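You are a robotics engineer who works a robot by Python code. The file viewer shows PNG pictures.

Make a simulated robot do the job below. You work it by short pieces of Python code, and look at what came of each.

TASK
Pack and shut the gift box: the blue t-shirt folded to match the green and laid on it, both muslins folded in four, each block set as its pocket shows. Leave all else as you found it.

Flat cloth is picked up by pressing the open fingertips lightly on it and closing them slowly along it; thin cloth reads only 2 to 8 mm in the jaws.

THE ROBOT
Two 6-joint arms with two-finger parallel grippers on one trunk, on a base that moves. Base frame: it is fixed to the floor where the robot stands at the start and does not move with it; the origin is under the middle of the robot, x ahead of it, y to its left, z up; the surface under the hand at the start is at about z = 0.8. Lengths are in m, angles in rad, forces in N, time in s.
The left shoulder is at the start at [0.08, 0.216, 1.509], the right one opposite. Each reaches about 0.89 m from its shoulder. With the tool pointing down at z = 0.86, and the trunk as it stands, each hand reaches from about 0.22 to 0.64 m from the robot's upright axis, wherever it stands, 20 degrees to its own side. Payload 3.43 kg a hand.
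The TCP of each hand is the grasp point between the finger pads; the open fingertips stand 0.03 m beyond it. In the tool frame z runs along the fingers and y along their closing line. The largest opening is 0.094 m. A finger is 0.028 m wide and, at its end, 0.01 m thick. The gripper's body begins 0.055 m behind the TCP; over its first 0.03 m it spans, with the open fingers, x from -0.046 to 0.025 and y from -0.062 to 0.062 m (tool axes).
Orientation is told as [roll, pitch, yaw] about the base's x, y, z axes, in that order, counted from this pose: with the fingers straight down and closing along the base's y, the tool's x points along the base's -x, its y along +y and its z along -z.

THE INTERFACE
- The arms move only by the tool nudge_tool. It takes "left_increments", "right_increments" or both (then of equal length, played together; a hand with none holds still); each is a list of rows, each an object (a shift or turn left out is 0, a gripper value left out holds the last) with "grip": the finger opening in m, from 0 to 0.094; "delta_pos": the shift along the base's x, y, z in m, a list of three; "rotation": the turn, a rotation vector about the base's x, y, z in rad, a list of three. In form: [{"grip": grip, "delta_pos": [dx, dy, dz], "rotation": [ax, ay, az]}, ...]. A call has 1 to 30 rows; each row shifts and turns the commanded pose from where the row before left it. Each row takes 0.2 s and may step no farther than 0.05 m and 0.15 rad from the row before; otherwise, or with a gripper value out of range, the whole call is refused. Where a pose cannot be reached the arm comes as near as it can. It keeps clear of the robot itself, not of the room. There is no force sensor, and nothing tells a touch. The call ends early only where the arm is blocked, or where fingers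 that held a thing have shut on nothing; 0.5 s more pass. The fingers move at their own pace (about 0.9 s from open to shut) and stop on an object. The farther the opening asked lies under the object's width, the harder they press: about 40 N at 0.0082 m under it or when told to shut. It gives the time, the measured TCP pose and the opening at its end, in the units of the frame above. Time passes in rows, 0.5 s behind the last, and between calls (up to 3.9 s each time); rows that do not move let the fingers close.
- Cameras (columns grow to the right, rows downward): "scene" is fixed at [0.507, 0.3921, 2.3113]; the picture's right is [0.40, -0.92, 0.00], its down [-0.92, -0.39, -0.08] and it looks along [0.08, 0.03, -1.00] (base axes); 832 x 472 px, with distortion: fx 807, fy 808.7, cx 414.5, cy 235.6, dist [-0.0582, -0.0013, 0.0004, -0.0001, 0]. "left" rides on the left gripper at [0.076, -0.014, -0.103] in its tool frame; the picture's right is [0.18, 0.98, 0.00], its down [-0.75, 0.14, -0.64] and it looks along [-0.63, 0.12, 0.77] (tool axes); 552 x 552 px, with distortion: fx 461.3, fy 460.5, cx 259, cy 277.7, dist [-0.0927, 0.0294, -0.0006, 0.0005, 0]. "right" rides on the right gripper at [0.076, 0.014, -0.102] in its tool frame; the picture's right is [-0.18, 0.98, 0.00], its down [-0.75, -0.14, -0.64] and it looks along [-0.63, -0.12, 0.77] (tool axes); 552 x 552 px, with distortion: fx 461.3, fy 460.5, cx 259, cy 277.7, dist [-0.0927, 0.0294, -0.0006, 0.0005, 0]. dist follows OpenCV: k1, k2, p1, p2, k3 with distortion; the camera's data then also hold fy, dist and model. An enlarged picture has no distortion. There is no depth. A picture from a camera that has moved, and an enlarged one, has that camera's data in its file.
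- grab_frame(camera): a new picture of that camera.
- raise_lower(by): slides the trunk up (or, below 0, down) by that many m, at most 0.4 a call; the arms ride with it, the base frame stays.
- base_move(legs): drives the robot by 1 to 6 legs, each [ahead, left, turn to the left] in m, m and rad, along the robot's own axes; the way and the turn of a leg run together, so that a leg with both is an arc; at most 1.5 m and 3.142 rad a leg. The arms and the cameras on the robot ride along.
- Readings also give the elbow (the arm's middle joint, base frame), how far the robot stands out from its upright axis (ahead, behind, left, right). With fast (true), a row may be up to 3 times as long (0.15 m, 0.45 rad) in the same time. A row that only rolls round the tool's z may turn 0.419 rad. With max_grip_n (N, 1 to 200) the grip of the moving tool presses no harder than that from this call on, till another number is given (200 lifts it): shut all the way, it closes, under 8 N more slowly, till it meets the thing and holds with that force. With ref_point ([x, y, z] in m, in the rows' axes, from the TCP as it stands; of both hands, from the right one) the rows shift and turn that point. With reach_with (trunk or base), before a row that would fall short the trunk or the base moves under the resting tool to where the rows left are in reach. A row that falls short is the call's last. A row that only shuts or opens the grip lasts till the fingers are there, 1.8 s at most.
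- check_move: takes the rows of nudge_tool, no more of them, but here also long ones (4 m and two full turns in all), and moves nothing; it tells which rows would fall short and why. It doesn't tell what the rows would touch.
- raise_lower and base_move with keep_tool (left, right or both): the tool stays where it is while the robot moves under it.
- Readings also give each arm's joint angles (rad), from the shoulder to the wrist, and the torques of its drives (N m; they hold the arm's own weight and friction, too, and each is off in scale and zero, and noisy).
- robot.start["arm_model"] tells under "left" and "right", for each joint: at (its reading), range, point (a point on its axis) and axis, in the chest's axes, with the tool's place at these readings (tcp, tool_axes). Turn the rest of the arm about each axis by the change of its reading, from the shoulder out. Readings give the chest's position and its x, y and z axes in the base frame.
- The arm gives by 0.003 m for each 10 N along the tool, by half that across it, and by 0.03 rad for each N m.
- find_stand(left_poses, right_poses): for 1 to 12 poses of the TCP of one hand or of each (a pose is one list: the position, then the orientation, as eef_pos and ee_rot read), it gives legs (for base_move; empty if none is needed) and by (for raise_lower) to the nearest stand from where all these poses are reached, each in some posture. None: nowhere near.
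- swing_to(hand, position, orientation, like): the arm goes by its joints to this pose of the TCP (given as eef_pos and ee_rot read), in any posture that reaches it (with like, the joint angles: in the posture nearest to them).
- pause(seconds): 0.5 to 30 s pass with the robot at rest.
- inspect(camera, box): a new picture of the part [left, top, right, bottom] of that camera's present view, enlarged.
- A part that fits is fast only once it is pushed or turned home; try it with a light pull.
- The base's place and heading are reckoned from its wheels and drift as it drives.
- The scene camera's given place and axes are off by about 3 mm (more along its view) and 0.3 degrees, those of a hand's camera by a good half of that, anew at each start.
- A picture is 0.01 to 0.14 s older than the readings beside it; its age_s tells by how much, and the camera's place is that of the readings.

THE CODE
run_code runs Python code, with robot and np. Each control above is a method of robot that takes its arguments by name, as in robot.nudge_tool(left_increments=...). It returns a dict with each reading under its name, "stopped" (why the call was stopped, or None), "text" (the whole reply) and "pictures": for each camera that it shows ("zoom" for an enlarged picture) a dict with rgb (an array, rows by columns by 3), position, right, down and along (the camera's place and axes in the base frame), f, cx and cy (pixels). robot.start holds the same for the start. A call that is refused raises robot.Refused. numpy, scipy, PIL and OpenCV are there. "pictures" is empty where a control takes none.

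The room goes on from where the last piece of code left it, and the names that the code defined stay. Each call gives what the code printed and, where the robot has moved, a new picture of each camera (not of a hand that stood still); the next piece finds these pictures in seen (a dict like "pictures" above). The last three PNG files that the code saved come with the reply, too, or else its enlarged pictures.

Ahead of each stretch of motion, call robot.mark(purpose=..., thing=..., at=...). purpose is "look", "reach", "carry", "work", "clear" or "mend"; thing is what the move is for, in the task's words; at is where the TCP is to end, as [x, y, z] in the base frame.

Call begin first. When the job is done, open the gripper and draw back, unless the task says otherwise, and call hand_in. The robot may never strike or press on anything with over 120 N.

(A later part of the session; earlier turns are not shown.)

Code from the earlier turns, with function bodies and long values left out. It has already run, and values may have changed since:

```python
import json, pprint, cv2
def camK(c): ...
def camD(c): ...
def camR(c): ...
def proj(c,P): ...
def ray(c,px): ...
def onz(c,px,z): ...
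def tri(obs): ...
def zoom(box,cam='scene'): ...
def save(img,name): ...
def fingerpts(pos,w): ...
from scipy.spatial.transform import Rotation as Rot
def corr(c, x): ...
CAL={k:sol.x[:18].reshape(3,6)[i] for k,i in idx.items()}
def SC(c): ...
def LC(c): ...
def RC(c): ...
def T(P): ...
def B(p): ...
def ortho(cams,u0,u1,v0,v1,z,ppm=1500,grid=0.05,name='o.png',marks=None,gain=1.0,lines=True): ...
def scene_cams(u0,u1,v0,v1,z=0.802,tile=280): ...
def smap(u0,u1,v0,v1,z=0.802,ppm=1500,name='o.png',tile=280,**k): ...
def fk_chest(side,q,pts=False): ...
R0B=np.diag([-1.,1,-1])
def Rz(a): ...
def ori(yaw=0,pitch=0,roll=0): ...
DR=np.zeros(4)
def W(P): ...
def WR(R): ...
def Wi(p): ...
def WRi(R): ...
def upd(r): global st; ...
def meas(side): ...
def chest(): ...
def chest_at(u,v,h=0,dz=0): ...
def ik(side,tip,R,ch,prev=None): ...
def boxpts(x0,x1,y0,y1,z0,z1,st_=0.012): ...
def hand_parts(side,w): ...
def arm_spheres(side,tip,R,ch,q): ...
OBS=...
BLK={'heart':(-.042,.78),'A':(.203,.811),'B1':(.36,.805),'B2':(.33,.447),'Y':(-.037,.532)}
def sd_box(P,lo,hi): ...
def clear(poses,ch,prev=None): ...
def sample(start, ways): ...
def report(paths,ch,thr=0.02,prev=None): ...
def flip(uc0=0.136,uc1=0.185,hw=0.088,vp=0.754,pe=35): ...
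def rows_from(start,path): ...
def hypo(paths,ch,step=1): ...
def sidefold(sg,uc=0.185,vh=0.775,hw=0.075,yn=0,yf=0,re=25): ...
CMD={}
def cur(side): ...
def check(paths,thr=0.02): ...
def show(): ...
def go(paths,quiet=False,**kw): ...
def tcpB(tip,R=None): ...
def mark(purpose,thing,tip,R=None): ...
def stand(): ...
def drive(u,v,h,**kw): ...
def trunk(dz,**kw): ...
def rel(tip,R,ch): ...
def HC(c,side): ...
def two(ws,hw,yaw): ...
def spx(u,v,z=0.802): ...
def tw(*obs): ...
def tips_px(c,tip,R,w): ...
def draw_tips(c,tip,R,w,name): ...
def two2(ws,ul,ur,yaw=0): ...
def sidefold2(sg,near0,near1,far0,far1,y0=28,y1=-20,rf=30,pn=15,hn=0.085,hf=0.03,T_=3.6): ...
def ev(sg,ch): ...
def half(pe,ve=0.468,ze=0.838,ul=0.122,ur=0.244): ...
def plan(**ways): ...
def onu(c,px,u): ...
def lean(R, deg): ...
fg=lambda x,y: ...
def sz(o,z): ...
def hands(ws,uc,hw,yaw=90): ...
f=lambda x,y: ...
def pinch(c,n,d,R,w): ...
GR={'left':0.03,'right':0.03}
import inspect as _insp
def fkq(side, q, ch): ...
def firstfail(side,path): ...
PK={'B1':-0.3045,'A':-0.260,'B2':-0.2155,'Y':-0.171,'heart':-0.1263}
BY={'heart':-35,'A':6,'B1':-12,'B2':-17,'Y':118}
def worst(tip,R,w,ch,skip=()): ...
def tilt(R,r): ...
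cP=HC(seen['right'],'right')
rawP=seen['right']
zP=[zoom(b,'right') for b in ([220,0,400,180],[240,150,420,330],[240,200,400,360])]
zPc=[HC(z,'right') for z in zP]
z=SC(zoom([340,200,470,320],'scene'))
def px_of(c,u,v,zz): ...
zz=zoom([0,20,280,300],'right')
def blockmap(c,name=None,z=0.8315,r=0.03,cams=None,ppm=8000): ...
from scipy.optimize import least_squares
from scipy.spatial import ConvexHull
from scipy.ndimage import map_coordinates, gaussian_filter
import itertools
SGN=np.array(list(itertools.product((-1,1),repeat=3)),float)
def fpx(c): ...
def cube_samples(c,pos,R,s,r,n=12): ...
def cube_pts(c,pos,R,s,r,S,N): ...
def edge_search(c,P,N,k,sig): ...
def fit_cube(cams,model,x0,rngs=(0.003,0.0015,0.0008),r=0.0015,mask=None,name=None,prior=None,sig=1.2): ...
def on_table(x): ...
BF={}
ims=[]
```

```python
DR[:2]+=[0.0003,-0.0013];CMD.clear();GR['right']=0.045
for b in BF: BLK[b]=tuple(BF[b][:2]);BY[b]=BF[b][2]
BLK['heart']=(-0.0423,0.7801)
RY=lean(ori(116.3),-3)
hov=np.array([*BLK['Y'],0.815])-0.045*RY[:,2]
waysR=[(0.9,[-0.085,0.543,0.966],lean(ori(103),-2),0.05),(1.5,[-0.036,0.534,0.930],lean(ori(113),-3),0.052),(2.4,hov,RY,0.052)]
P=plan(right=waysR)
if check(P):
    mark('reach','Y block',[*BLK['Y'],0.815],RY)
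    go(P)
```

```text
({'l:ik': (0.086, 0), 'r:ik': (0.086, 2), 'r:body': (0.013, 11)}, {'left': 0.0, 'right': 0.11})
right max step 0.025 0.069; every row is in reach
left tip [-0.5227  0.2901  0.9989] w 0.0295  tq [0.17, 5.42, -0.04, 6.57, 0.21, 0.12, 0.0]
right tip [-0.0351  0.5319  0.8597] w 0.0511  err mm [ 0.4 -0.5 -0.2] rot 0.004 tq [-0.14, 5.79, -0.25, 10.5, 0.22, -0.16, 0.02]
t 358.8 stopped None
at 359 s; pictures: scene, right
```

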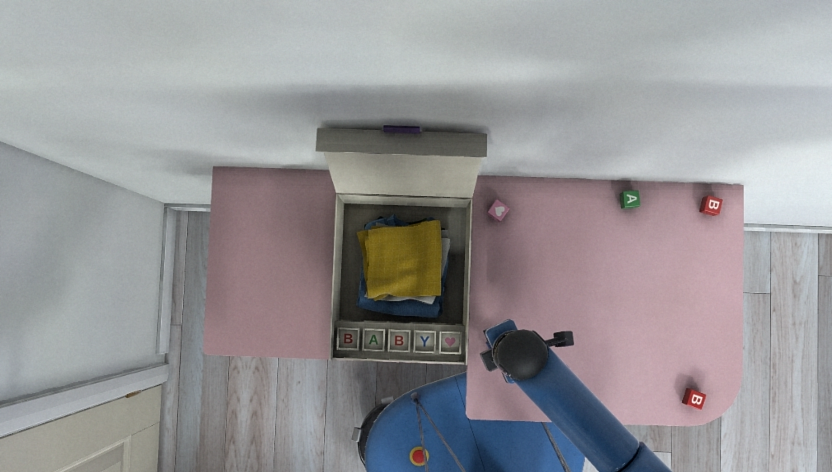

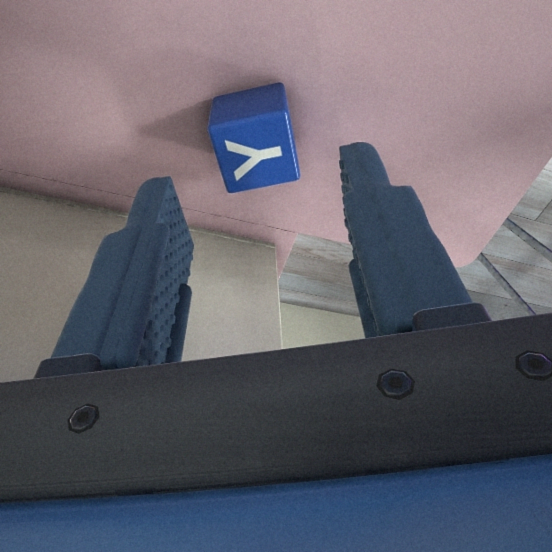

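```python
def handzoom(pos,half=0.032,side='right'):
    c=HC(robot.grab_frame(camera=side)['pictures'][side],side)
    p=proj(c,B(np.array([pos])))[0];d=np.linalg.norm(B(np.array([pos]))[0]-c['position']);k=half/d*c['f']
    x0=int(np.clip(p[0]-k,0,552-2*k));y0=int(np.clip(p[1]-k,0,552-2*k))
    return HC(zoom([x0,y0,x0+int(2*k),y0+int(2*k)],side),side)
def see_block(b,name='z.png'):
    c=handzoom([*BLK[b],0.817])
    m=lambda x:(np.array([x[0],x[1],x[3]]),Rz(np.radians(x[2])),0.030)
    x,e,fr,im=fit_cube([c],m,[*BLK[b],BY[b],0.8168],rngs=(0.005,0.003,0.0015,0.0008))
    print(b,'free z',np.round(x,4),round(e,3),round(fr,2))
    m2=lambda x:(np.array([x[0],x[1],0.8168]),Rz(np.radians(x[2])),0.030)
    y,e,fr,im=fit_cube([c],m2,x[:3],rngs=(0.0015,0.0008),name=name)
    print(b,'fixed z',np.round(y,4),round(e,3),round(fr,2),'scene',np.round(BLK[b],4),round(BY[b],1))
    return x,y
x,y=see_block('Y')
```

```text
Y free z [ -0.0387   0.531  117.6447   0.8093] 0.064 0.82
Y fixed z [ -0.0357   0.5311 117.038 ] 0.102 0.83 scene [-0.0376  0.5313] 116.2
at 359 s; pictures: z.png
```

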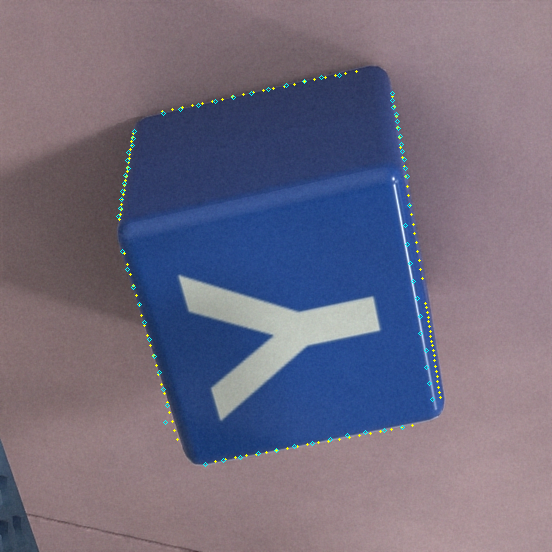

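```python
def edge_search(c,P,N,k,sig):
    if '_g' not in c or c.get('_gs')!=sig: c['_g']=np.stack([gaussian_filter(c['rgb'][...,i].astype(float),sig) for i in range(3)],-1);c['_gs']=sig
    t=np.arange(-k-1,k+1.01,0.5);Tn=np.c_[-N[:,1],N[:,0]];V=0
    for o in (-3,0,3):
        Q=(P+Tn*o)[:,None]+N[:,None]*t[None,:,None]
        V=V+np.stack([map_coordinates(c['_g'][...,i],[Q[...,1],Q[...,0]],order=1,mode='nearest') for i in range(3)],-1)/3
    G=np.linalg.norm(V[:,2:]-V[:,:-2],axis=2);tt=t[1:-1]
    pk=np.zeros_like(G,bool);pk[:,1:-1]=(G[:,1:-1]>=G[:,:-2])&(G[:,1:-1]>G[:,2:])&(G[:,1:-1]>np.clip(0.3*G.max(1,keepdims=True),2.5,8))
    j=np.clip(G.shape[1]-1-pk[:,::-1].argmax(1),1,G.shape[1]-2);i=np.arange(len(P));a,b,d=G[i,j-1],G[i,j],G[i,j+1]
    off=tt[j]+0.5*np.clip(0.5*(a-d)/np.minimum(a-2*b+d,-1e-9),-1,1)
    h,w=c['rgb'].shape[:2];ok=(P[:,0]>k)&(P[:,0]<w-k)&(P[:,1]>k)&(P[:,1]<h-k)&pk.any(1)
    return P+N*off[:,None],ok
x,y=see_block('Y')
```

```text
Y free z [ -0.0351   0.5312 117.9827   0.8174] 0.027 0.96
Y fixed z [ -0.0354   0.5311 118.2664] 0.04 0.94 scene [-0.0376  0.5313] 116.2
at 359 s; pictures: z.png
```

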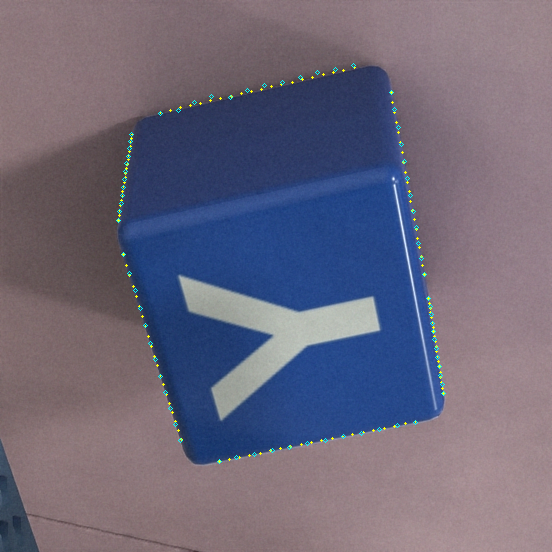

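```python
def grasp_tip(cen,R,z=0.814):
    cen=np.array(cen,float);return cen+R[:,2]*(z-cen[2])/R[2,2]
BLK['Y']=(-0.0353,0.5311);BY['Y']=118.2
CMD.clear();GR['right']=0.052
RY=lean(ori(BY['Y']),-3);g=grasp_tip([*BLK['Y'],0.8168],RY)
P=plan(right=[(0.6,g-0.018*RY[:,2],RY,0.048),(1.2,g,RY,0.044),(1.4,),(2.2,None,None,0.02),(2.6,)])
if check(P):
    go(P,max_grip_n=20)
```

```text
({'l:ik': (0.086, 0), 'r:boxR': (0.015, 5), 'r:shelf': (0.016, 5), 'r:tipz': (0.011, 5), 'r:Y': (-0.008, 10), 'r:body': (0.013, 1)}, {'left': 0.0, 'right': 0.04})
right max step 0.011 0.015; every row is in reach
left tip [-0.5226  0.2901  0.9989] w 0.0295  tq [0.23, 5.49, -0.03, 6.72, 0.2, 0.15, 0.0]
right tip [-0.0362  0.5313  0.8139] w 0.0292  err mm [-0.7  0.3 -0.1] rot 0.005 tq [0.11, 6.68, -0.31, 10.54, 0.16, -0.08, 0.06]
t 362.0 stopped None
at 362 s; pictures: scene, right
```

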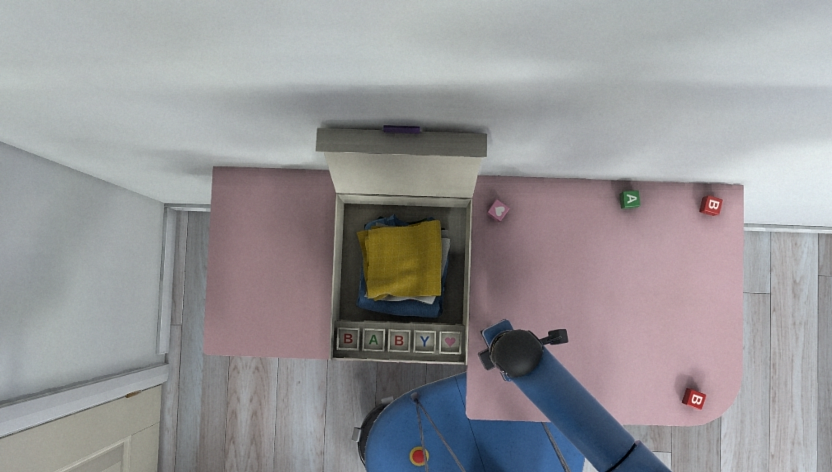

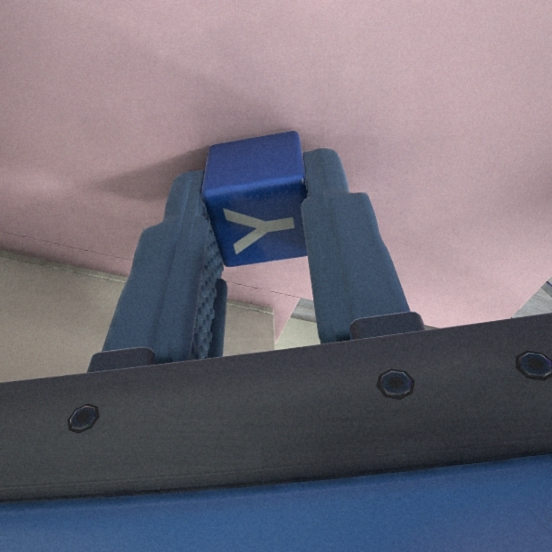

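```python
def in_hand(name='z.png',z=0.8168,yaw=None,free=False):
    t,R=meas('right');cen=grasp_tip(t,R,z) if z else t
    yaw0=np.degrees(np.arctan2(R[1,1],R[0,1])) if yaw is None else yaw
    c=handzoom(cen,0.028)
    m2=lambda x:(np.array([x[0],x[1],z]),Rz(np.radians(x[2])),0.030)
    y,e,fr,im=fit_cube([c],m2,[cen[0],cen[1],yaw0],rngs=(0.002,0.0012,0.0007,0.0005),name=name)
    pos,Rb,_=m2(y);print('block',np.round(y,4),round(e,3),round(fr,2),'in tool mm',np.round(R.T@(pos-t)*1000,2),'tool yaw',round(yaw0,2))
    return R.T@(pos-t),R.T@Rb
off,Rrel=in_hand()
print(np.round(Rrel,3))
```

```text
block [ -0.0363   0.5313 -64.6714] 0.18 0.77 in tool mm [-0.33 -0.05 -2.85] tool yaw -61.8
[[-0.05   0.998 -0.049]
 [ 0.999  0.05  -0.004]
 [-0.002 -0.049 -0.999]]
at 362 s; pictures: z.png
```

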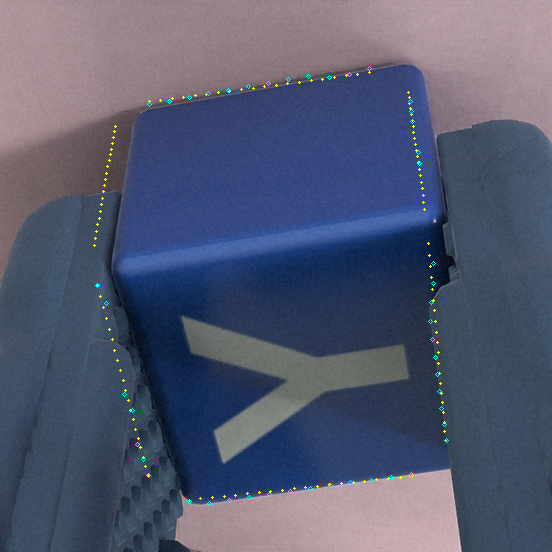

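```python
def in_hand(name='z.png',z=0.8168,dy=0.0,rngs=(0.003,0.0012,0.0007,0.0005)):
    t,R=meas('right');cen=grasp_tip(t,R,z)+dy*R[:,1]
    yaw0=np.degrees(np.arctan2(R[1,1],R[0,1]))
    c=handzoom(cen,0.028)
    m2=lambda x:(np.array([x[0],x[1],z]),Rz(np.radians(x[2])),0.030)
    def mask(c,P,S):
        w=(Rz(np.radians(yaw0))@S.T).T@R   # in tool axes
        side=np.abs(S[:,0])>0.999
        return ~(side&(S[:,2]>0.3))
    y,e,fr,im=fit_cube([c],m2,[cen[0],cen[1],yaw0],rngs=rngs,name=name,mask=mask)
    pos,Rb,_=m2(y);print('block',np.round(y,4),round(e,3),round(fr,2),'in tool mm',np.round(R.T@(pos-t)*1000,2),'tool yaw',round(yaw0,2))
    return R.T@(pos-t),R.T@Rb
off,Rrel=in_hand(dy=0.002)
print(CAL)
```

```text
block [ -0.0351   0.5293 -62.0525] 0.044 0.68 in tool mm [-0.14  2.29 -2.87] tool yaw -61.8
{'scene': array([ 0.0065,  0.0058,  0.0008, -0.0019,  0.    ,  0.0023]), 'left': array([ 0.0001,  0.0003,  0.0001, -0.0005,  0.0001,  0.0002]), 'right': array([ 0.0013, -0.0019,  0.0006,  0.0001,  0.0011,  0.0008])}
at 362 s; pictures: z.png
```

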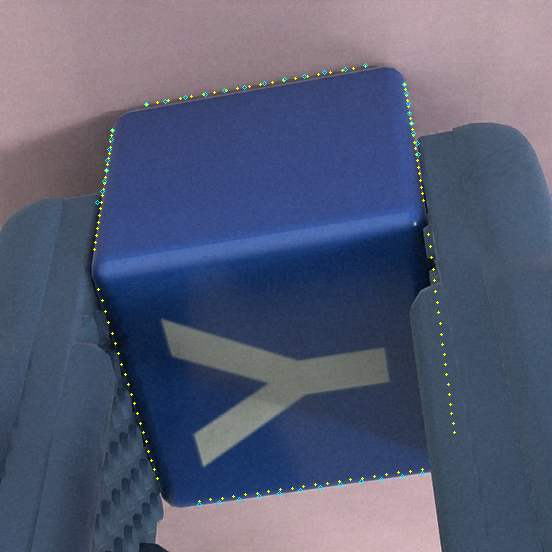

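```python
t,R=meas('right')
Rp=Rz(np.radians(90-117.95))@R
def tip_for(cen,R,off): return np.array(cen,float)-R@off
PV=0.5386
hov=tip_for([PK['Y'],PV,0.922],Rp,off)
CMD.clear();GR['right']=0.02
waysR=[(0.6,t+[0.001,0,0.045],R),(1.3,[-0.042,0.533,0.935],lean(ori(110),-3)),(1.9,[-0.095,0.537,0.960],lean(ori(100),-3)),(2.6,hov+[0.012,0,0.030],lean(ori(91),-3)),(3.4,hov,Rp),(3.6,)]
P=plan(right=waysR)
def block_clear(P,off):
    w=9
    for tip,R,g in P['right']:
        C=tip+R@off+(SGN*0.015)@(R).T
        C=np.vstack([C,(C[:,None]+C[None]).reshape(-1,3)/2])
        for k in('boxL','boxR','lid1','wall'):
            w=min(w,sd_box(C,*OBS[k]).min())
    return round(w,4)
print(block_clear(P,off))
blk_save=BLK.pop('Y')
if check(P):
    mark('carry','Y block',tip_for([PK['Y'],PV,0.910],Rp,off),Rp)
    go(P)
```

```text
0.0207
({'l:ik': (0.086, 0), 'r:ik': (0.13, 8), 'r:boxR': (0.015, 0), 'r:shelf': (0.016, 16), 'r:body': (0.013, 2)}, {'left': 0.0, 'right': 0.1})
right max step 0.025 0.061; every row is in reach
left tip [-0.5226  0.29    0.9989] w 0.0295  tq [0.21, 5.64, -0.05, 6.61, 0.22, 0.15, 0.0]
right tip [-0.1708  0.5407  0.9198] w 0.0292  err mm [ 0.2 -0.2  0.7] rot 0.004 tq [-0.99, 13.29, 0.68, 10.81, 0.23, -0.19, -0.04]
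t 365.8 stopped None
at 366 s; pictures: scene, right
```

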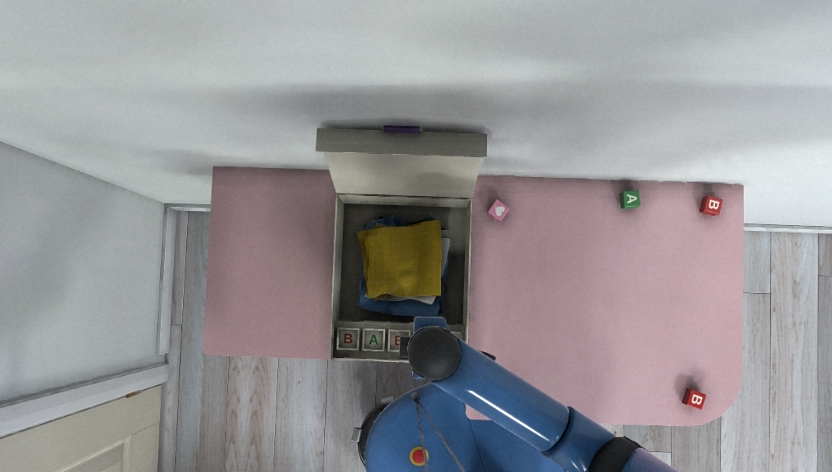

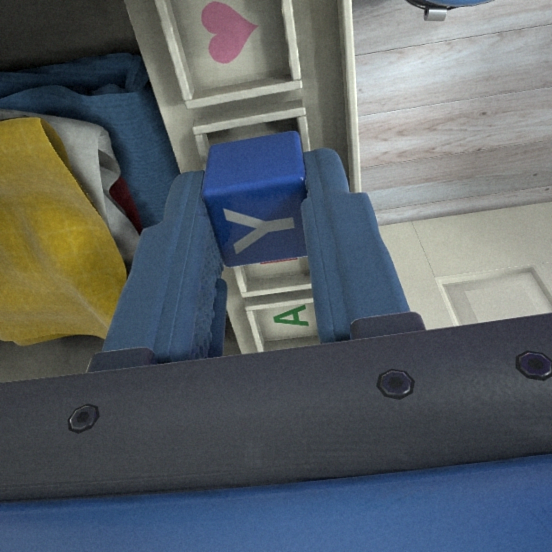

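```python
def see_pocket(b,off,zr=0.9025):
    t,R=meas('right');cen=t+R@off
    c0=HC(robot.grab_frame(camera='right')['pictures']['right'],'right')
    c=handzoom([PK[b]+0.025,PV,zr],0.05)
    ppm=8000;u0=PK[b]-0.03;u1=PK[b]+0.075;v0=PV-0.032;v1=PV+0.032
    im=ortho([c0,c],u0,u1,v0,v1,zr,ppm,grid=0,name=None,gain=1.3)
    def rect(cu,cv,h,col):
        pts=np.array([[(cu+a*h-u0)*ppm-.5,(v1-cv-b_*h)*ppm-.5] for a,b_ in((-1,-1),(1,-1),(1,1),(-1,1))])
        cv2.polylines(im,[np.round(pts*16).astype(np.int32)],True,col,1,cv2.LINE_AA,4)
    for k in PK:
        rect(PK[k],PV,0.0193,(0,255,0));rect(PK[k],PV,0.01625,(0,255,0))
    rect(cen[0],cen[1],0.015,(255,0,0))
    save(im,'h.png');print('block centre',np.round(cen,4),'target',PK[b],PV)
    im2=c['rgb'].copy();Rb=R@Rrel
    sm=cube_samples(c,cen,Rb,0.03,0.0015,20);P=cube_pts(c,cen,Rb,0.03,0.0015,np.array([a[0] for a in sm]),np.array([a[1] for a in sm]))[0]
    for p in P: cv2.circle(im2,(int(round(p[0])),int(round(p[1]))),1,(255,255,0),-1)
    save(im2,'z.png');print('block up',np.round(Rb[:,2],3),'yaw',round(np.degrees(np.arctan2(Rb[1,0],Rb[0,0])),2))
    return cen
cen=see_pocket('Y',off)
```

```text
block centre [-0.1708  0.5384  0.9227] target -0.171 0.5386
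block up [0.002 0.    1.   ] yaw -89.78
at 366 s; pictures: h.png, z.png
```

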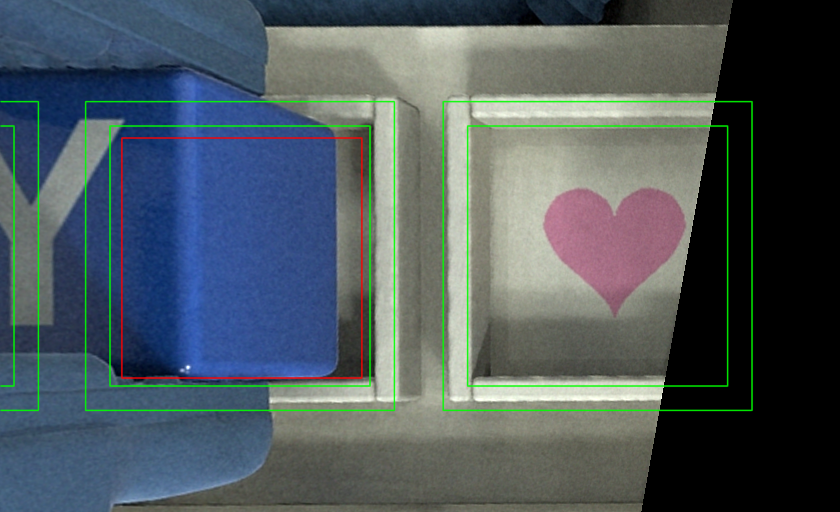

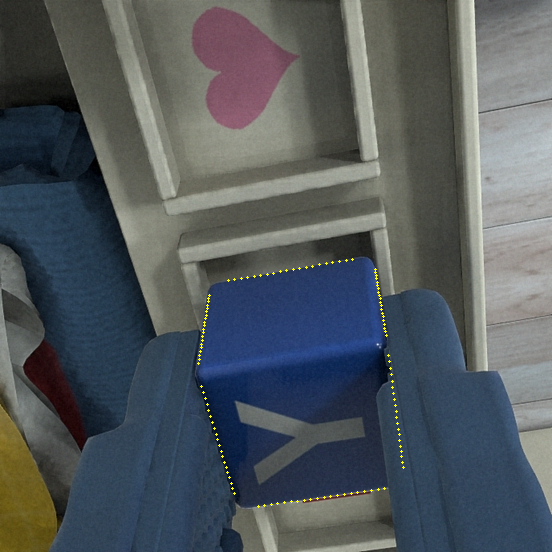

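```python
def insert(target,off,zc=0.9098):
    t,R=meas('right');CMD.clear();GR['right']=0.02
    e=tip_for([target[0],target[1],zc],R,off)
    P=plan(right=[(0.4,[e[0],e[1],t[2]-0.002]),(1.4,e),(1.6,)])
    go(P);t,R=meas('right');print('block centre',np.round(t+R@off,4))
insert((-0.1705,0.5395),off)
z=handzoom([PK['Y']+0.01,PV,0.905],0.04);save(z['rgb'],'z.png')
```

```text
left tip [-0.5226  0.2901  0.9989] w 0.0295  tq [0.14, 5.42, -0.04, 6.68, 0.19, 0.16, 0.01]
right tip [-0.1704  0.542   0.9068] w 0.0292  err mm [ 0.1  0.2 -0.1] rot 0.000 tq [-0.87, 13.36, 0.32, 10.63, 0.3, 0.02, 0.1]
t 367.4 stopped None
block centre [-0.1704  0.5397  0.9097]
at 367 s; pictures: scene, right, z.png
```

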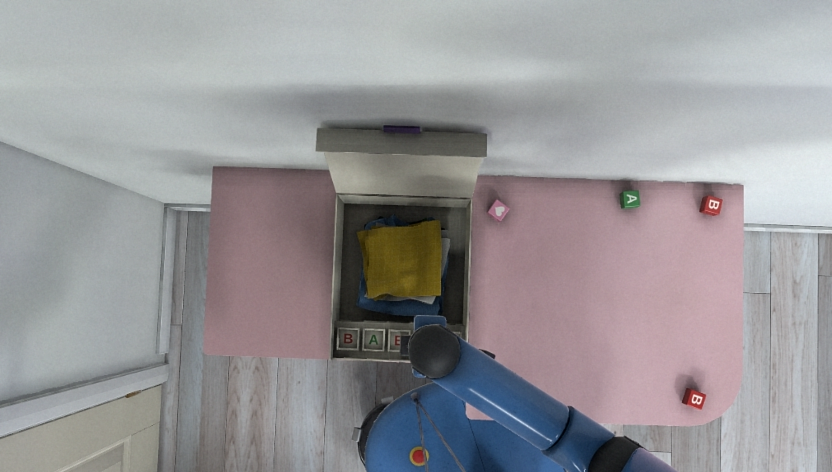

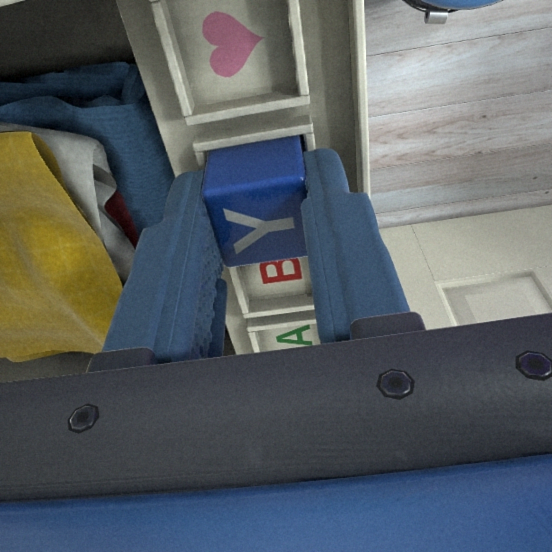

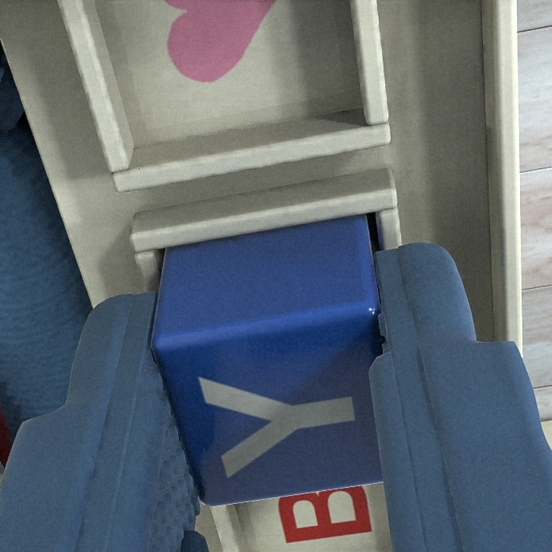

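```python
t,R=meas('right');CMD.clear();GR['right']=0.029
Rh=tilt(ori(-35.5),-9)
gh=grasp_tip([*BLK['heart'],0.8168],Rh,0.8155)
hov=gh-0.045*Rh[:,2]
waysR=[(0.6,t,R,0.044),(0.8,),(1.4,t+[0.002,0.002,0.040],R,0.046),(2.4,[-0.100,0.575,0.968],ori(58,2),0.048),(3.6,[-0.035,0.665,0.955],tilt(ori(14,3),-3),0.048),(4.8,[-0.025,0.752,0.910],tilt(ori(-27,1),-8),0.048),(5.8,hov,Rh,0.048)]
P=plan(right=waysR)
if check(P):
    mark('clear','Y block',t+[0.002,0.002,0.040],R)
    go({'right':P['right'][:7]},quiet=True) if False else None
    print(len(P['right']))
```

```text
({'l:ik': (0.086, 0), 'r:ik': (0.097, 12), 'r:shelf': (0.004, 3), 'r:lid1': (0.019, 30)}, {'left': 0.0, 'right': 0.11})
right max step 0.02 0.14; every row is in reach
31
at 367 s; pictures: scene
```

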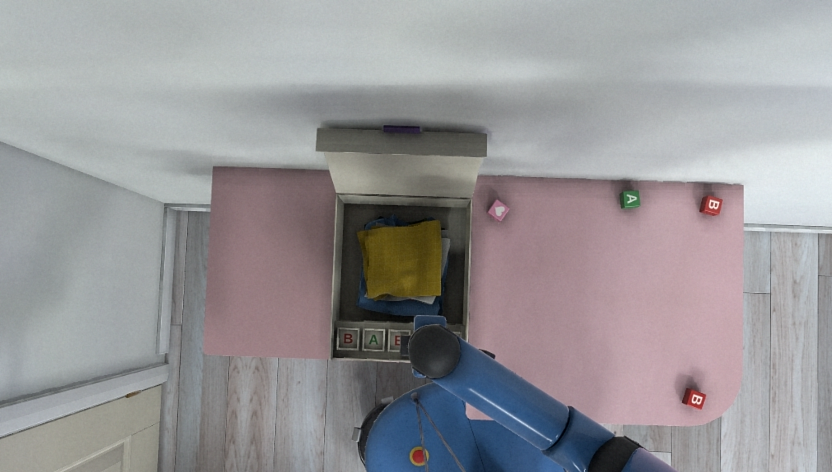

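```python
def release(thing):
    t,R=meas('right');CMD.clear();GR['right']=0.029
    P=plan(right=[(0.6,t,R,0.044),(0.8,),(1.4,t+[0.002,0.002,0.042],R,0.046)])
    mark('clear',thing,t+[0.002,0.002,0.042],R);return go(P,quiet=True)
release('Y block')
waysR=[(1.0,[-0.100,0.575,0.968],ori(58,2),0.048),(2.2,[-0.035,0.665,0.955],tilt(ori(14,3),-3),0.048),(3.4,[-0.025,0.752,0.910],tilt(ori(-27,1),-8),0.048),(4.4,hov,Rh,0.048)]
P=plan(right=waysR)
if check(P):
    mark('reach','heart block',gh,Rh)
    go(P)
    x,y=see_block('heart')
```

```text
({'l:ik': (0.086, 0), 'r:ik': (0.097, 4), 'r:lid1': (0.019, 21)}, {'left': 0.0, 'right': 0.11})
right max step 0.021 0.143; every row is in reach
left tip [-0.5227  0.2902  0.9989] w 0.0295  tq [0.1, 5.45, -0.03, 6.65, 0.19, 0.13, 0.0]
right tip [-0.0368  0.7761  0.8596] w 0.0472  err mm [-0.  -0.  -0.4] rot 0.006 tq [-0.25, 16.18, -0.44, 10.43, 0.49, -0.09, 0.18]
t 375.1 stopped None
heart free z [ -0.0425   0.7821 -33.6211   0.8199] 0.045 0.76
heart fixed z [ -0.0419   0.7829 -33.614 ] 0.051 0.71 scene [-0.0423  0.7801] -35.9
at 375 s; pictures: scene, right, z.png
```

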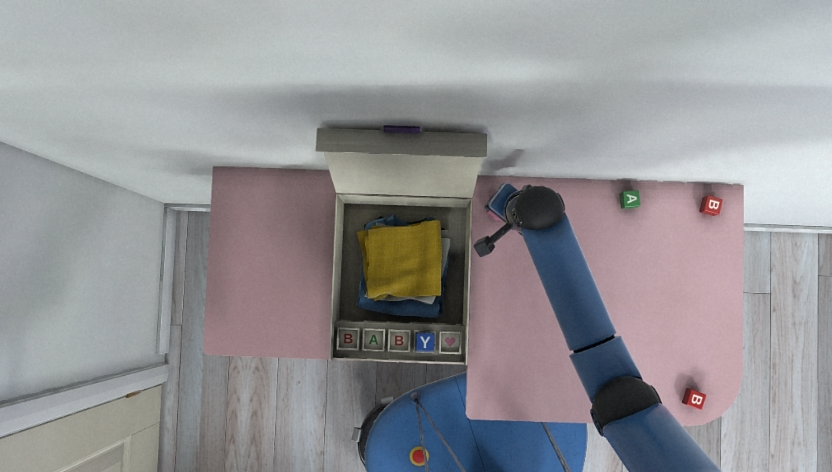

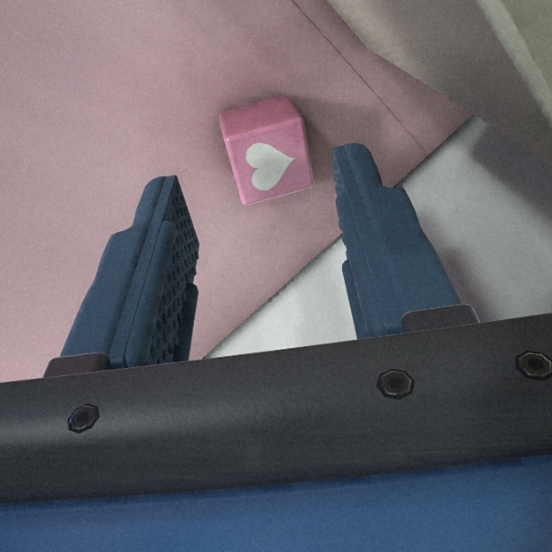

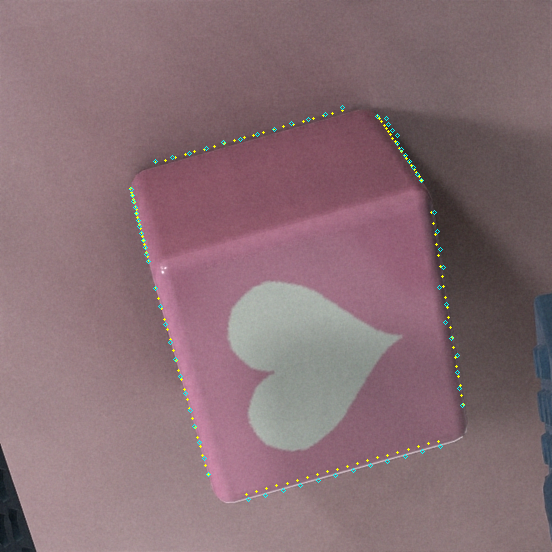

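```python
BLK['heart']=(-0.0421,0.7826);BY['heart']=-33.6
CMD.clear();GR['right']=0.048
Rh=tilt(ori(BY['heart']),-8)
g=grasp_tip(np.array([*BLK['heart'],0.8168])-0.0022*Rh[:,1],Rh,0.8148)
P=plan(right=[(0.6,g-0.018*Rh[:,2],Rh,0.046),(1.2,g,Rh,0.045),(1.4,),(2.2,None,None,0.02),(2.6,)])
if check(P):
    go(P,max_grip_n=20)
    z=handzoom(g,0.03);save(z['rgb'],'z.png')
```

```text
({'l:ik': (0.086, 0), 'r:boxR': (0.011, 5), 'r:boxB': (0.012, 5), 'r:lid1': (0.015, 5), 'r:tipz': (0.008, 5), 'r:heart': (-0.01, 10)}, {'left': 0.0, 'right': 0.06})
right max step 0.011 0.017; every row is in reach
left tip [-0.5227  0.2898  0.9988] w 0.0295  tq [0.17, 5.44, -0.02, 6.65, 0.21, 0.14, 0.01]
right tip [-0.0403  0.7813  0.8155] w 0.0306  err mm [ 0.2 -0.2  0.7] rot 0.002 tq [-0.19, 16.32, 0.1, 10.43, -0.07, 0.08, 0.0]
t 378.6 stopped None
at 379 s; pictures: scene, right, z.png
```

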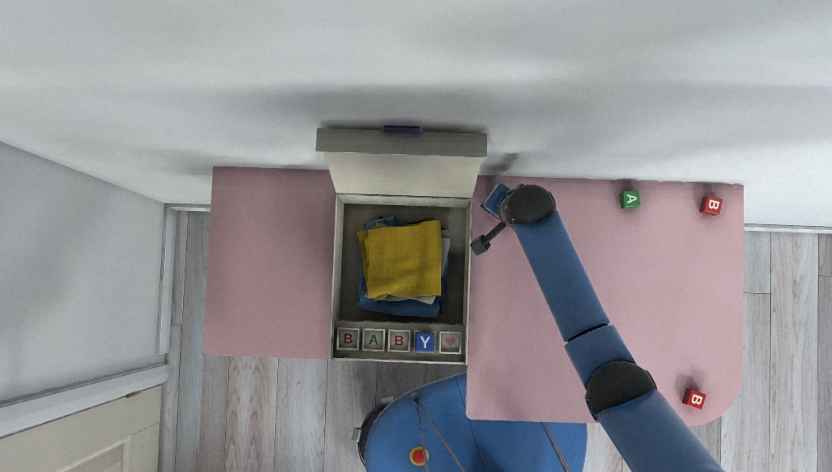

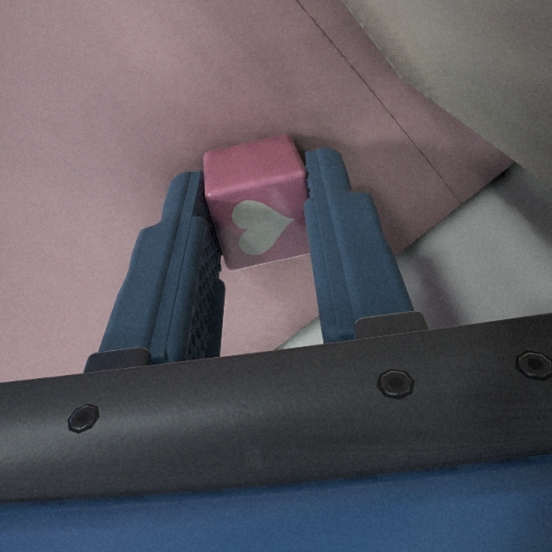

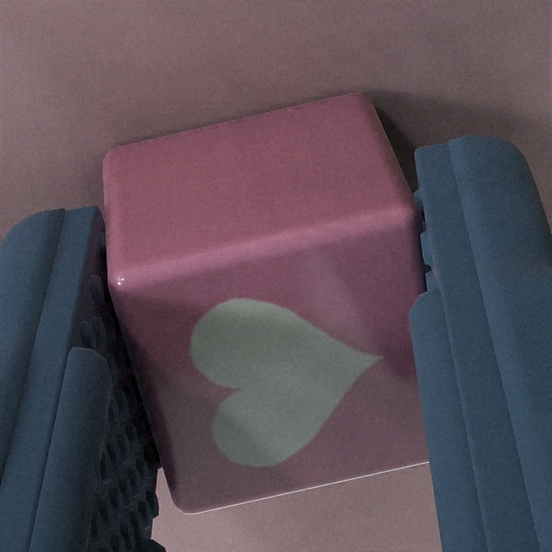

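```python
def in_hand6(off0,Rrel0,name='z.png',rngs=(0.002,0.0012,0.0007,0.0005),wz=1.0,wa=0.5,wt=0.05):
    t,R=meas('right');c=handzoom(t+R@off0,0.028)
    def m(x): return t+R@(off0+x[:3]/1000),R@Rot.from_rotvec(np.radians(x[3:6])).as_matrix()@Rrel0,0.030
    def mask(c,P,S):
        w=(Rrel0@S.T).T
        side=np.abs(w[:,1])>0.93
        return ~(side&(w[:,2]<-0.45))
    pr=lambda x:np.array([x[2]*wz,x[3]*wt,x[4]*wa,x[5]*0.1])*0.3
    x,e,fr,im=fit_cube([c],m,np.zeros(6),rngs=rngs,name=name,mask=mask,prior=pr)
    pos,Rb,_=m(x);print('change mm/deg',np.round(x,2),round(e,3),round(fr,2),'in tool mm',np.round(R.T@(pos-t)*1000,2),'up',np.round(Rb[:,2],3),'centre',np.round(pos,4))
    return R.T@(pos-t),R.T@Rb
t,R=meas('right')
off0=R.T@(np.array([*BLK['heart'],0.8168])-t);Rrel0=R.T@Rz(np.radians(BY['heart']))
print(np.round(off0*1000,2))
off,Rrel=in_hand6(off0,Rrel0)
```

```text
[-0.09  2.38 -0.98]
change mm/deg [ 1.2  -2.11 -3.29  0.63 -0.66  0.61] 0.098 0.84 in tool mm [ 1.11  0.26 -4.27] up [-0.015 -0.002  1.   ] centre [-0.0406  0.7802  0.8198]
at 379 s; pictures: z.png
```

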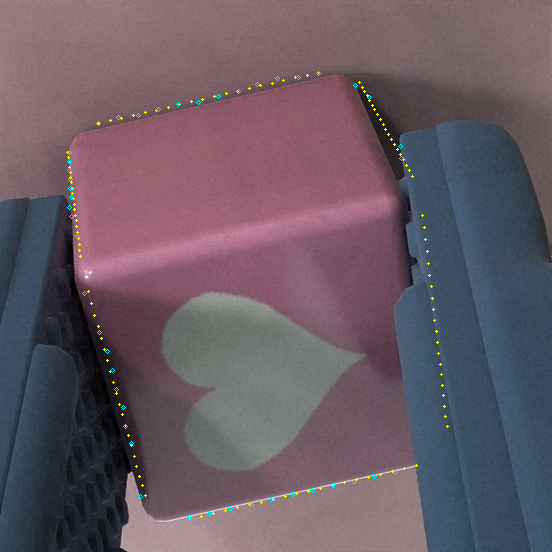

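```python
def edge_search(c,P,N,k,sig):
    if '_g' not in c or c.get('_gs')!=sig:
        I=np.stack([gaussian_filter(c['rgb'][...,i].astype(float),sig) for i in range(3)],-1)+6
        c['_g']=I/I.sum(-1,keepdims=True)*400;c['_gs']=sig
    t=np.arange(-k-1,k+1.01,0.5);Tn=np.c_[-N[:,1],N[:,0]];V=0
    for o in (-4,-2,0,2,4):
        Q=(P+Tn*o)[:,None]+N[:,None]*t[None,:,None]
        V=V+np.stack([map_coordinates(c['_g'][...,i],[Q[...,1],Q[...,0]],order=1,mode='nearest') for i in range(3)],-1)/5
    G=np.linalg.norm(V[:,2:]-V[:,:-2],axis=2);tt=t[1:-1]
    pk=np.zeros_like(G,bool);pk[:,1:-1]=(G[:,1:-1]>=G[:,:-2])&(G[:,1:-1]>G[:,2:])&(G[:,1:-1]>np.maximum(0.6*G.max(1,keepdims=True),2.0))
    j=np.clip(G.shape[1]-1-pk[:,::-1].argmax(1),1,G.shape[1]-2);i=np.arange(len(P));a,b,d=G[i,j-1],G[i,j],G[i,j+1]
    off=tt[j]+0.5*np.clip(0.5*(a-d)/np.minimum(a-2*b+d,-1e-9),-1,1)
    h,w=c['rgb'].shape[:2];ok=(P[:,0]>k)&(P[:,0]<w-k)&(P[:,1]>k)&(P[:,1]<h-k)&pk.any(1)
    return P+N*off[:,None],ok
off,Rrel=in_hand6(off0+[0,-0.002,0],Rrel0)
```

```text
change mm/deg [ 0.15 -0.65 -2.08 -1.99 -1.11 -0.57] 0.043 0.93 in tool mm [ 0.06 -0.27 -3.07] up [ 0.018 -0.036  0.999] centre [-0.0398  0.7809  0.8185]
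at 379 s; pictures: z.png
```

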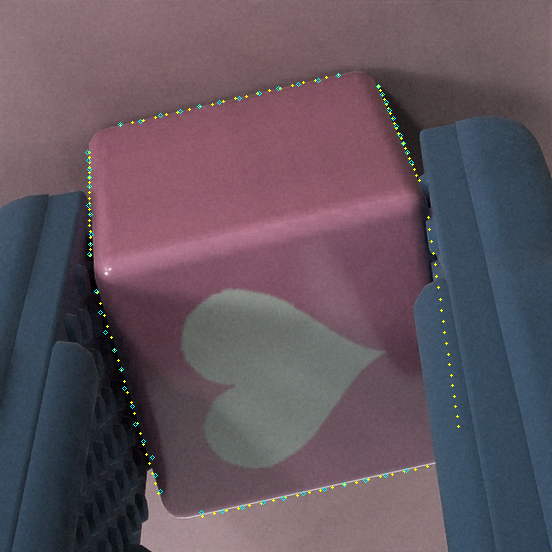

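```python
r=robot.grab_frame(camera='right');c=r['pictures']['right']
print([k for k in r.keys()], {k:v for k,v in c.items() if k!='rgb'})
t,R=meas('right')
print(R.T@(W(c['position'])-(t-0.03*R[:,2])))
print(R.T@(W(seen['right']['position'])-(t-0.03*R[:,2])))
z=zoom([200,100,320,220],'right');print({k:v for k,v in z.items() if k!='rgb'})
print(R.T@(W(z['position'])-(t-0.03*R[:,2])))
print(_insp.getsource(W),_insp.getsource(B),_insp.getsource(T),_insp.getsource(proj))
```

```text
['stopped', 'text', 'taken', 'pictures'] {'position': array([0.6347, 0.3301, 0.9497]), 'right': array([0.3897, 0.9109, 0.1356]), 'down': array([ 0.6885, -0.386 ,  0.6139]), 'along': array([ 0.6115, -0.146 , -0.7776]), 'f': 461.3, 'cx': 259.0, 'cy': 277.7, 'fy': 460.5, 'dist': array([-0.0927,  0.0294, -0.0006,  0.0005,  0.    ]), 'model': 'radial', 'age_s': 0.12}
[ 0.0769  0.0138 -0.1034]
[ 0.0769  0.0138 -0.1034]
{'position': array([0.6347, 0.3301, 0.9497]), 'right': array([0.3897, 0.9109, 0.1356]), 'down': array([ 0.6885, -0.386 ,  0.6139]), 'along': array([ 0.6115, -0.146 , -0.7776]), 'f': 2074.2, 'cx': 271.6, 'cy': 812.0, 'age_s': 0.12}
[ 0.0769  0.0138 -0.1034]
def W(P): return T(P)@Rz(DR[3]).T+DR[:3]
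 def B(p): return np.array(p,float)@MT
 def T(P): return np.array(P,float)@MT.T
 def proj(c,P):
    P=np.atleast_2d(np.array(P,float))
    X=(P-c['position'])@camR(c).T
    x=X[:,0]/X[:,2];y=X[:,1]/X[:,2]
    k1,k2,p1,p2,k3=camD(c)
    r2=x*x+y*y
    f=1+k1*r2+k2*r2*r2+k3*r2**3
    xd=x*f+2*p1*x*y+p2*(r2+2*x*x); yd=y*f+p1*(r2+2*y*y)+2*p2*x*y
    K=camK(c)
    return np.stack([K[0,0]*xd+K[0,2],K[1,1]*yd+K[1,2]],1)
at 379 s; pictures: 665_zoom.png
```

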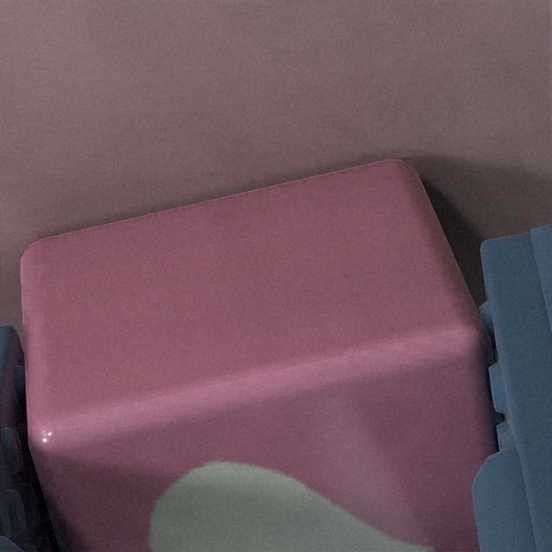

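```python
s=robot.start;c=s['pictures']['right']
Rs=Rot.from_euler('xyz',s['right_ee_rot']).as_matrix()@R0B
MP=Rs.T@(np.array(c['position'])-np.array(s['right_eef_pos']));MR=Rs.T@camR(c).T
print(MP,MR.T)
def camtool(side='right'):
    c=robot.grab_frame(camera=side)['pictures'][side]
    Rb=Rot.from_matrix(camR(c).T@MR.T).as_matrix();p=np.array(c['position'])-Rb@MP
    R=WR(Rb);return W(p)+0.03*R[:,2],R
t,R=camtool();t2,R2=meas('right');print(np.round(t,4),np.round(t2,4),np.degrees(Rot.from_matrix(R@R2.T).as_rotvec()))
def in_hand6(off0,Rrel0,name='z.png',rngs=(0.002,0.0012,0.0007,0.0005),table=False,wz=1.0,wa=0.5,wt=0.05):
    t,R=camtool();c=handzoom(t+R@off0,0.028)
    def m(x): return t+R@(off0+x[:3]/1000),R@Rot.from_rotvec(np.radians(x[3:6])).as_matrix()@Rrel0,0.030
    def mask(c,P,S):
        w=(Rrel0@S.T).T
        return ~((np.abs(w[:,1])>0.85)&(np.abs(S[:,2]-1)<1e-6)&(np.abs(S).min(1)<0.8)&(np.abs(S@(Rrel0.T@np.array([0,1.,0])))>0.85)&(w[:,1]>0))
    def pr(x):
        pos,Rb,_=m(x)
        low=((SGN*0.0135)@Rb.T)[:,2].min()-0.0015+pos[2]
        return np.array([(low-0.8018)*1000*8 if table else x[2]*wz,x[3]*wt,x[4]*wa,x[5]*0.1])*0.3
    x,e,fr,im=fit_cube([c],m,np.zeros(6),rngs=rngs,name=name,mask=mask,prior=pr)
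    pos,Rb,_=m(x);print('change mm/deg',np.round(x,2),round(e,3),round(fr,2),'in tool mm',np.round(R.T@(pos-t)*1000,2),'up',np.round(Rb[:,2],3),'centre',np.round(pos,4))
    return R.T@(pos-t),R.T@Rb
off,Rrel=in_hand6(np.array([0,0,-0.002]),Rrel0,table=True,wa=1.5)
```

```text
[ 0.077   0.0136 -0.1034] [[-0.1839  0.983   0.0005]
 [-0.7547 -0.1409 -0.6408]
 [-0.6298 -0.1181  0.7677]]
[-0.0402  0.7814  0.8156] [-0.0403  0.7813  0.8155] [-0.0048 -0.0592 -0.0828]
change mm/deg [ 0.14 -0.28 -0.87 -2.15 -1.09 -0.56] 0.044 0.92 in tool mm [ 0.14 -0.28 -2.87] up [ 0.019 -0.038  0.999] centre [-0.0397  0.7809  0.8184]
at 379 s; pictures: z.png
```

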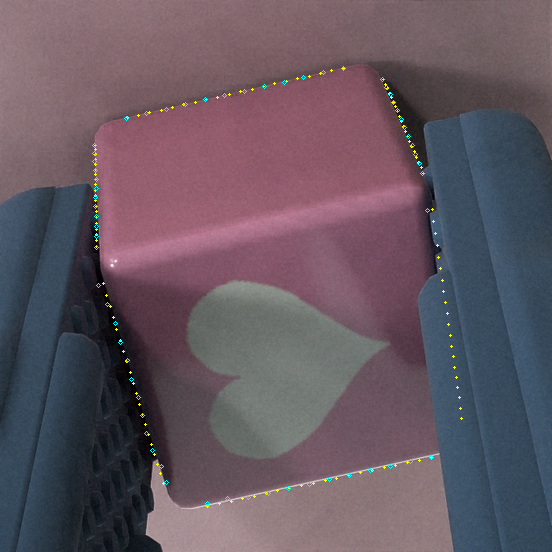

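```python
c=HC(robot.grab_frame(camera='right')['pictures']['right'],'right')
t,R=camtool()
for y in (0,0.00229):
    C=t+(np.array([-0.00014,y,-0.00287])+SGN*0.0145)@R.T
    print(y,np.round(proj(c,B(C))).tolist())
C=t+R@off+(SGN*0.0145)@(R@Rrel).T
print(np.round(proj(c,B(C))).tolist())
im=cv2.resize(c['rgb'][110:290,170:350],None,fx=4,fy=4,interpolation=cv2.INTER_CUBIC)
for p in proj(c,B(C)): cv2.circle(im,(int((p[0]+.5-170)*4),int((p[1]+.5-110)*4)),3,(255,255,0),-1)
for sg in (1,-1):
  for p in proj(c,B(t+np.array([[0.014,sg*0.0153,0],[0.014,sg*0.0253,0],[0.014,sg*0.0153,-0.015]])@R.T)): cv2.circle(im,(int((p[0]+.5-170)*4),int((p[1]+.5-110)*4)),3,(255,0,0),-1)
save(im,'z.png')
```

```text
0 [[225.0, 270.0], [229.0, 221.0], [314.0, 257.0], [306.0, 209.0], [201.0, 192.0], [210.0, 150.0], [302.0, 176.0], [296.0, 134.0]]
0.00229 [[231.0, 269.0], [235.0, 220.0], [321.0, 256.0], [313.0, 208.0], [209.0, 191.0], [217.0, 148.0], [311.0, 174.0], [303.0, 133.0]]
[[290.0, 133.0], [305.0, 170.0], [302.0, 208.0], [317.0, 252.0], [204.0, 153.0], [204.0, 192.0], [225.0, 225.0], [228.0, 272.0]]
at 379 s; pictures: z.png
```

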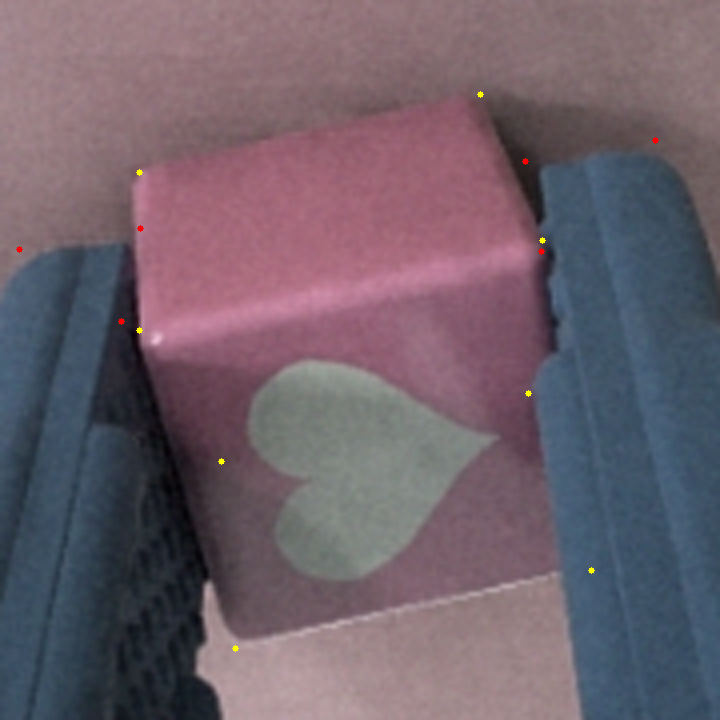

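```python
def toolof(c):
    Rb=Rot.from_matrix(camR(c).T@MR.T).as_matrix();p=np.array(c['position'])-Rb@MP
    R=WR(Rb);return W(p)+0.03*R[:,2],R
print(toolof(rawP)[0]-[0.0003,-0.0013,0], 'printed [-0.1703  0.561   0.9761]')
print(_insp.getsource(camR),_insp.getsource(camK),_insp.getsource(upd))
# zoom vs raw consistency
c0=robot.grab_frame(camera='right')['pictures']['right']
for box in ([160,100,350,290],[166,104,356,294],[171,109,342,280]):
    z=zoom(box,'right')
    X=B(np.array([t+R@off]));pz=proj(z,X)[0];pr=proj(c0,X)[0]
    a=ortho(HC(z,'right'),-0.06,-0.02,0.76,0.80,0.832,ppm=10000,grid=0,name=None).astype(np.float32).mean(2)
    b=ortho(HC(c0,'right'),-0.06,-0.02,0.76,0.80,0.832,ppm=10000,grid=0,name=None).astype(np.float32).mean(2)
    print(box,z['f'],z['cx'],z['cy'],cv2.phaseCorrelate(a[60:340,60:340],b[60:340,60:340]))
```

```text
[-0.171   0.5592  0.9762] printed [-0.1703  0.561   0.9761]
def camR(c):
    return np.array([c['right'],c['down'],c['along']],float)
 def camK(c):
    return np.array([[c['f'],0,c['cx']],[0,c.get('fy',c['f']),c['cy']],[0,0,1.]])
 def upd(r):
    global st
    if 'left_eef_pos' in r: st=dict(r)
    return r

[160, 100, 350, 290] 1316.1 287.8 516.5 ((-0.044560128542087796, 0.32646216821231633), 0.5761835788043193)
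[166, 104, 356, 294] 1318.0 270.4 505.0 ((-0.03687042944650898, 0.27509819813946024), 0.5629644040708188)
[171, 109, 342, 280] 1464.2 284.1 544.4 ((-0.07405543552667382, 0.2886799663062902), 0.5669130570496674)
at 379 s; pictures: 673_zoom.png, 674_zoom.png, 675_zoom.png
```

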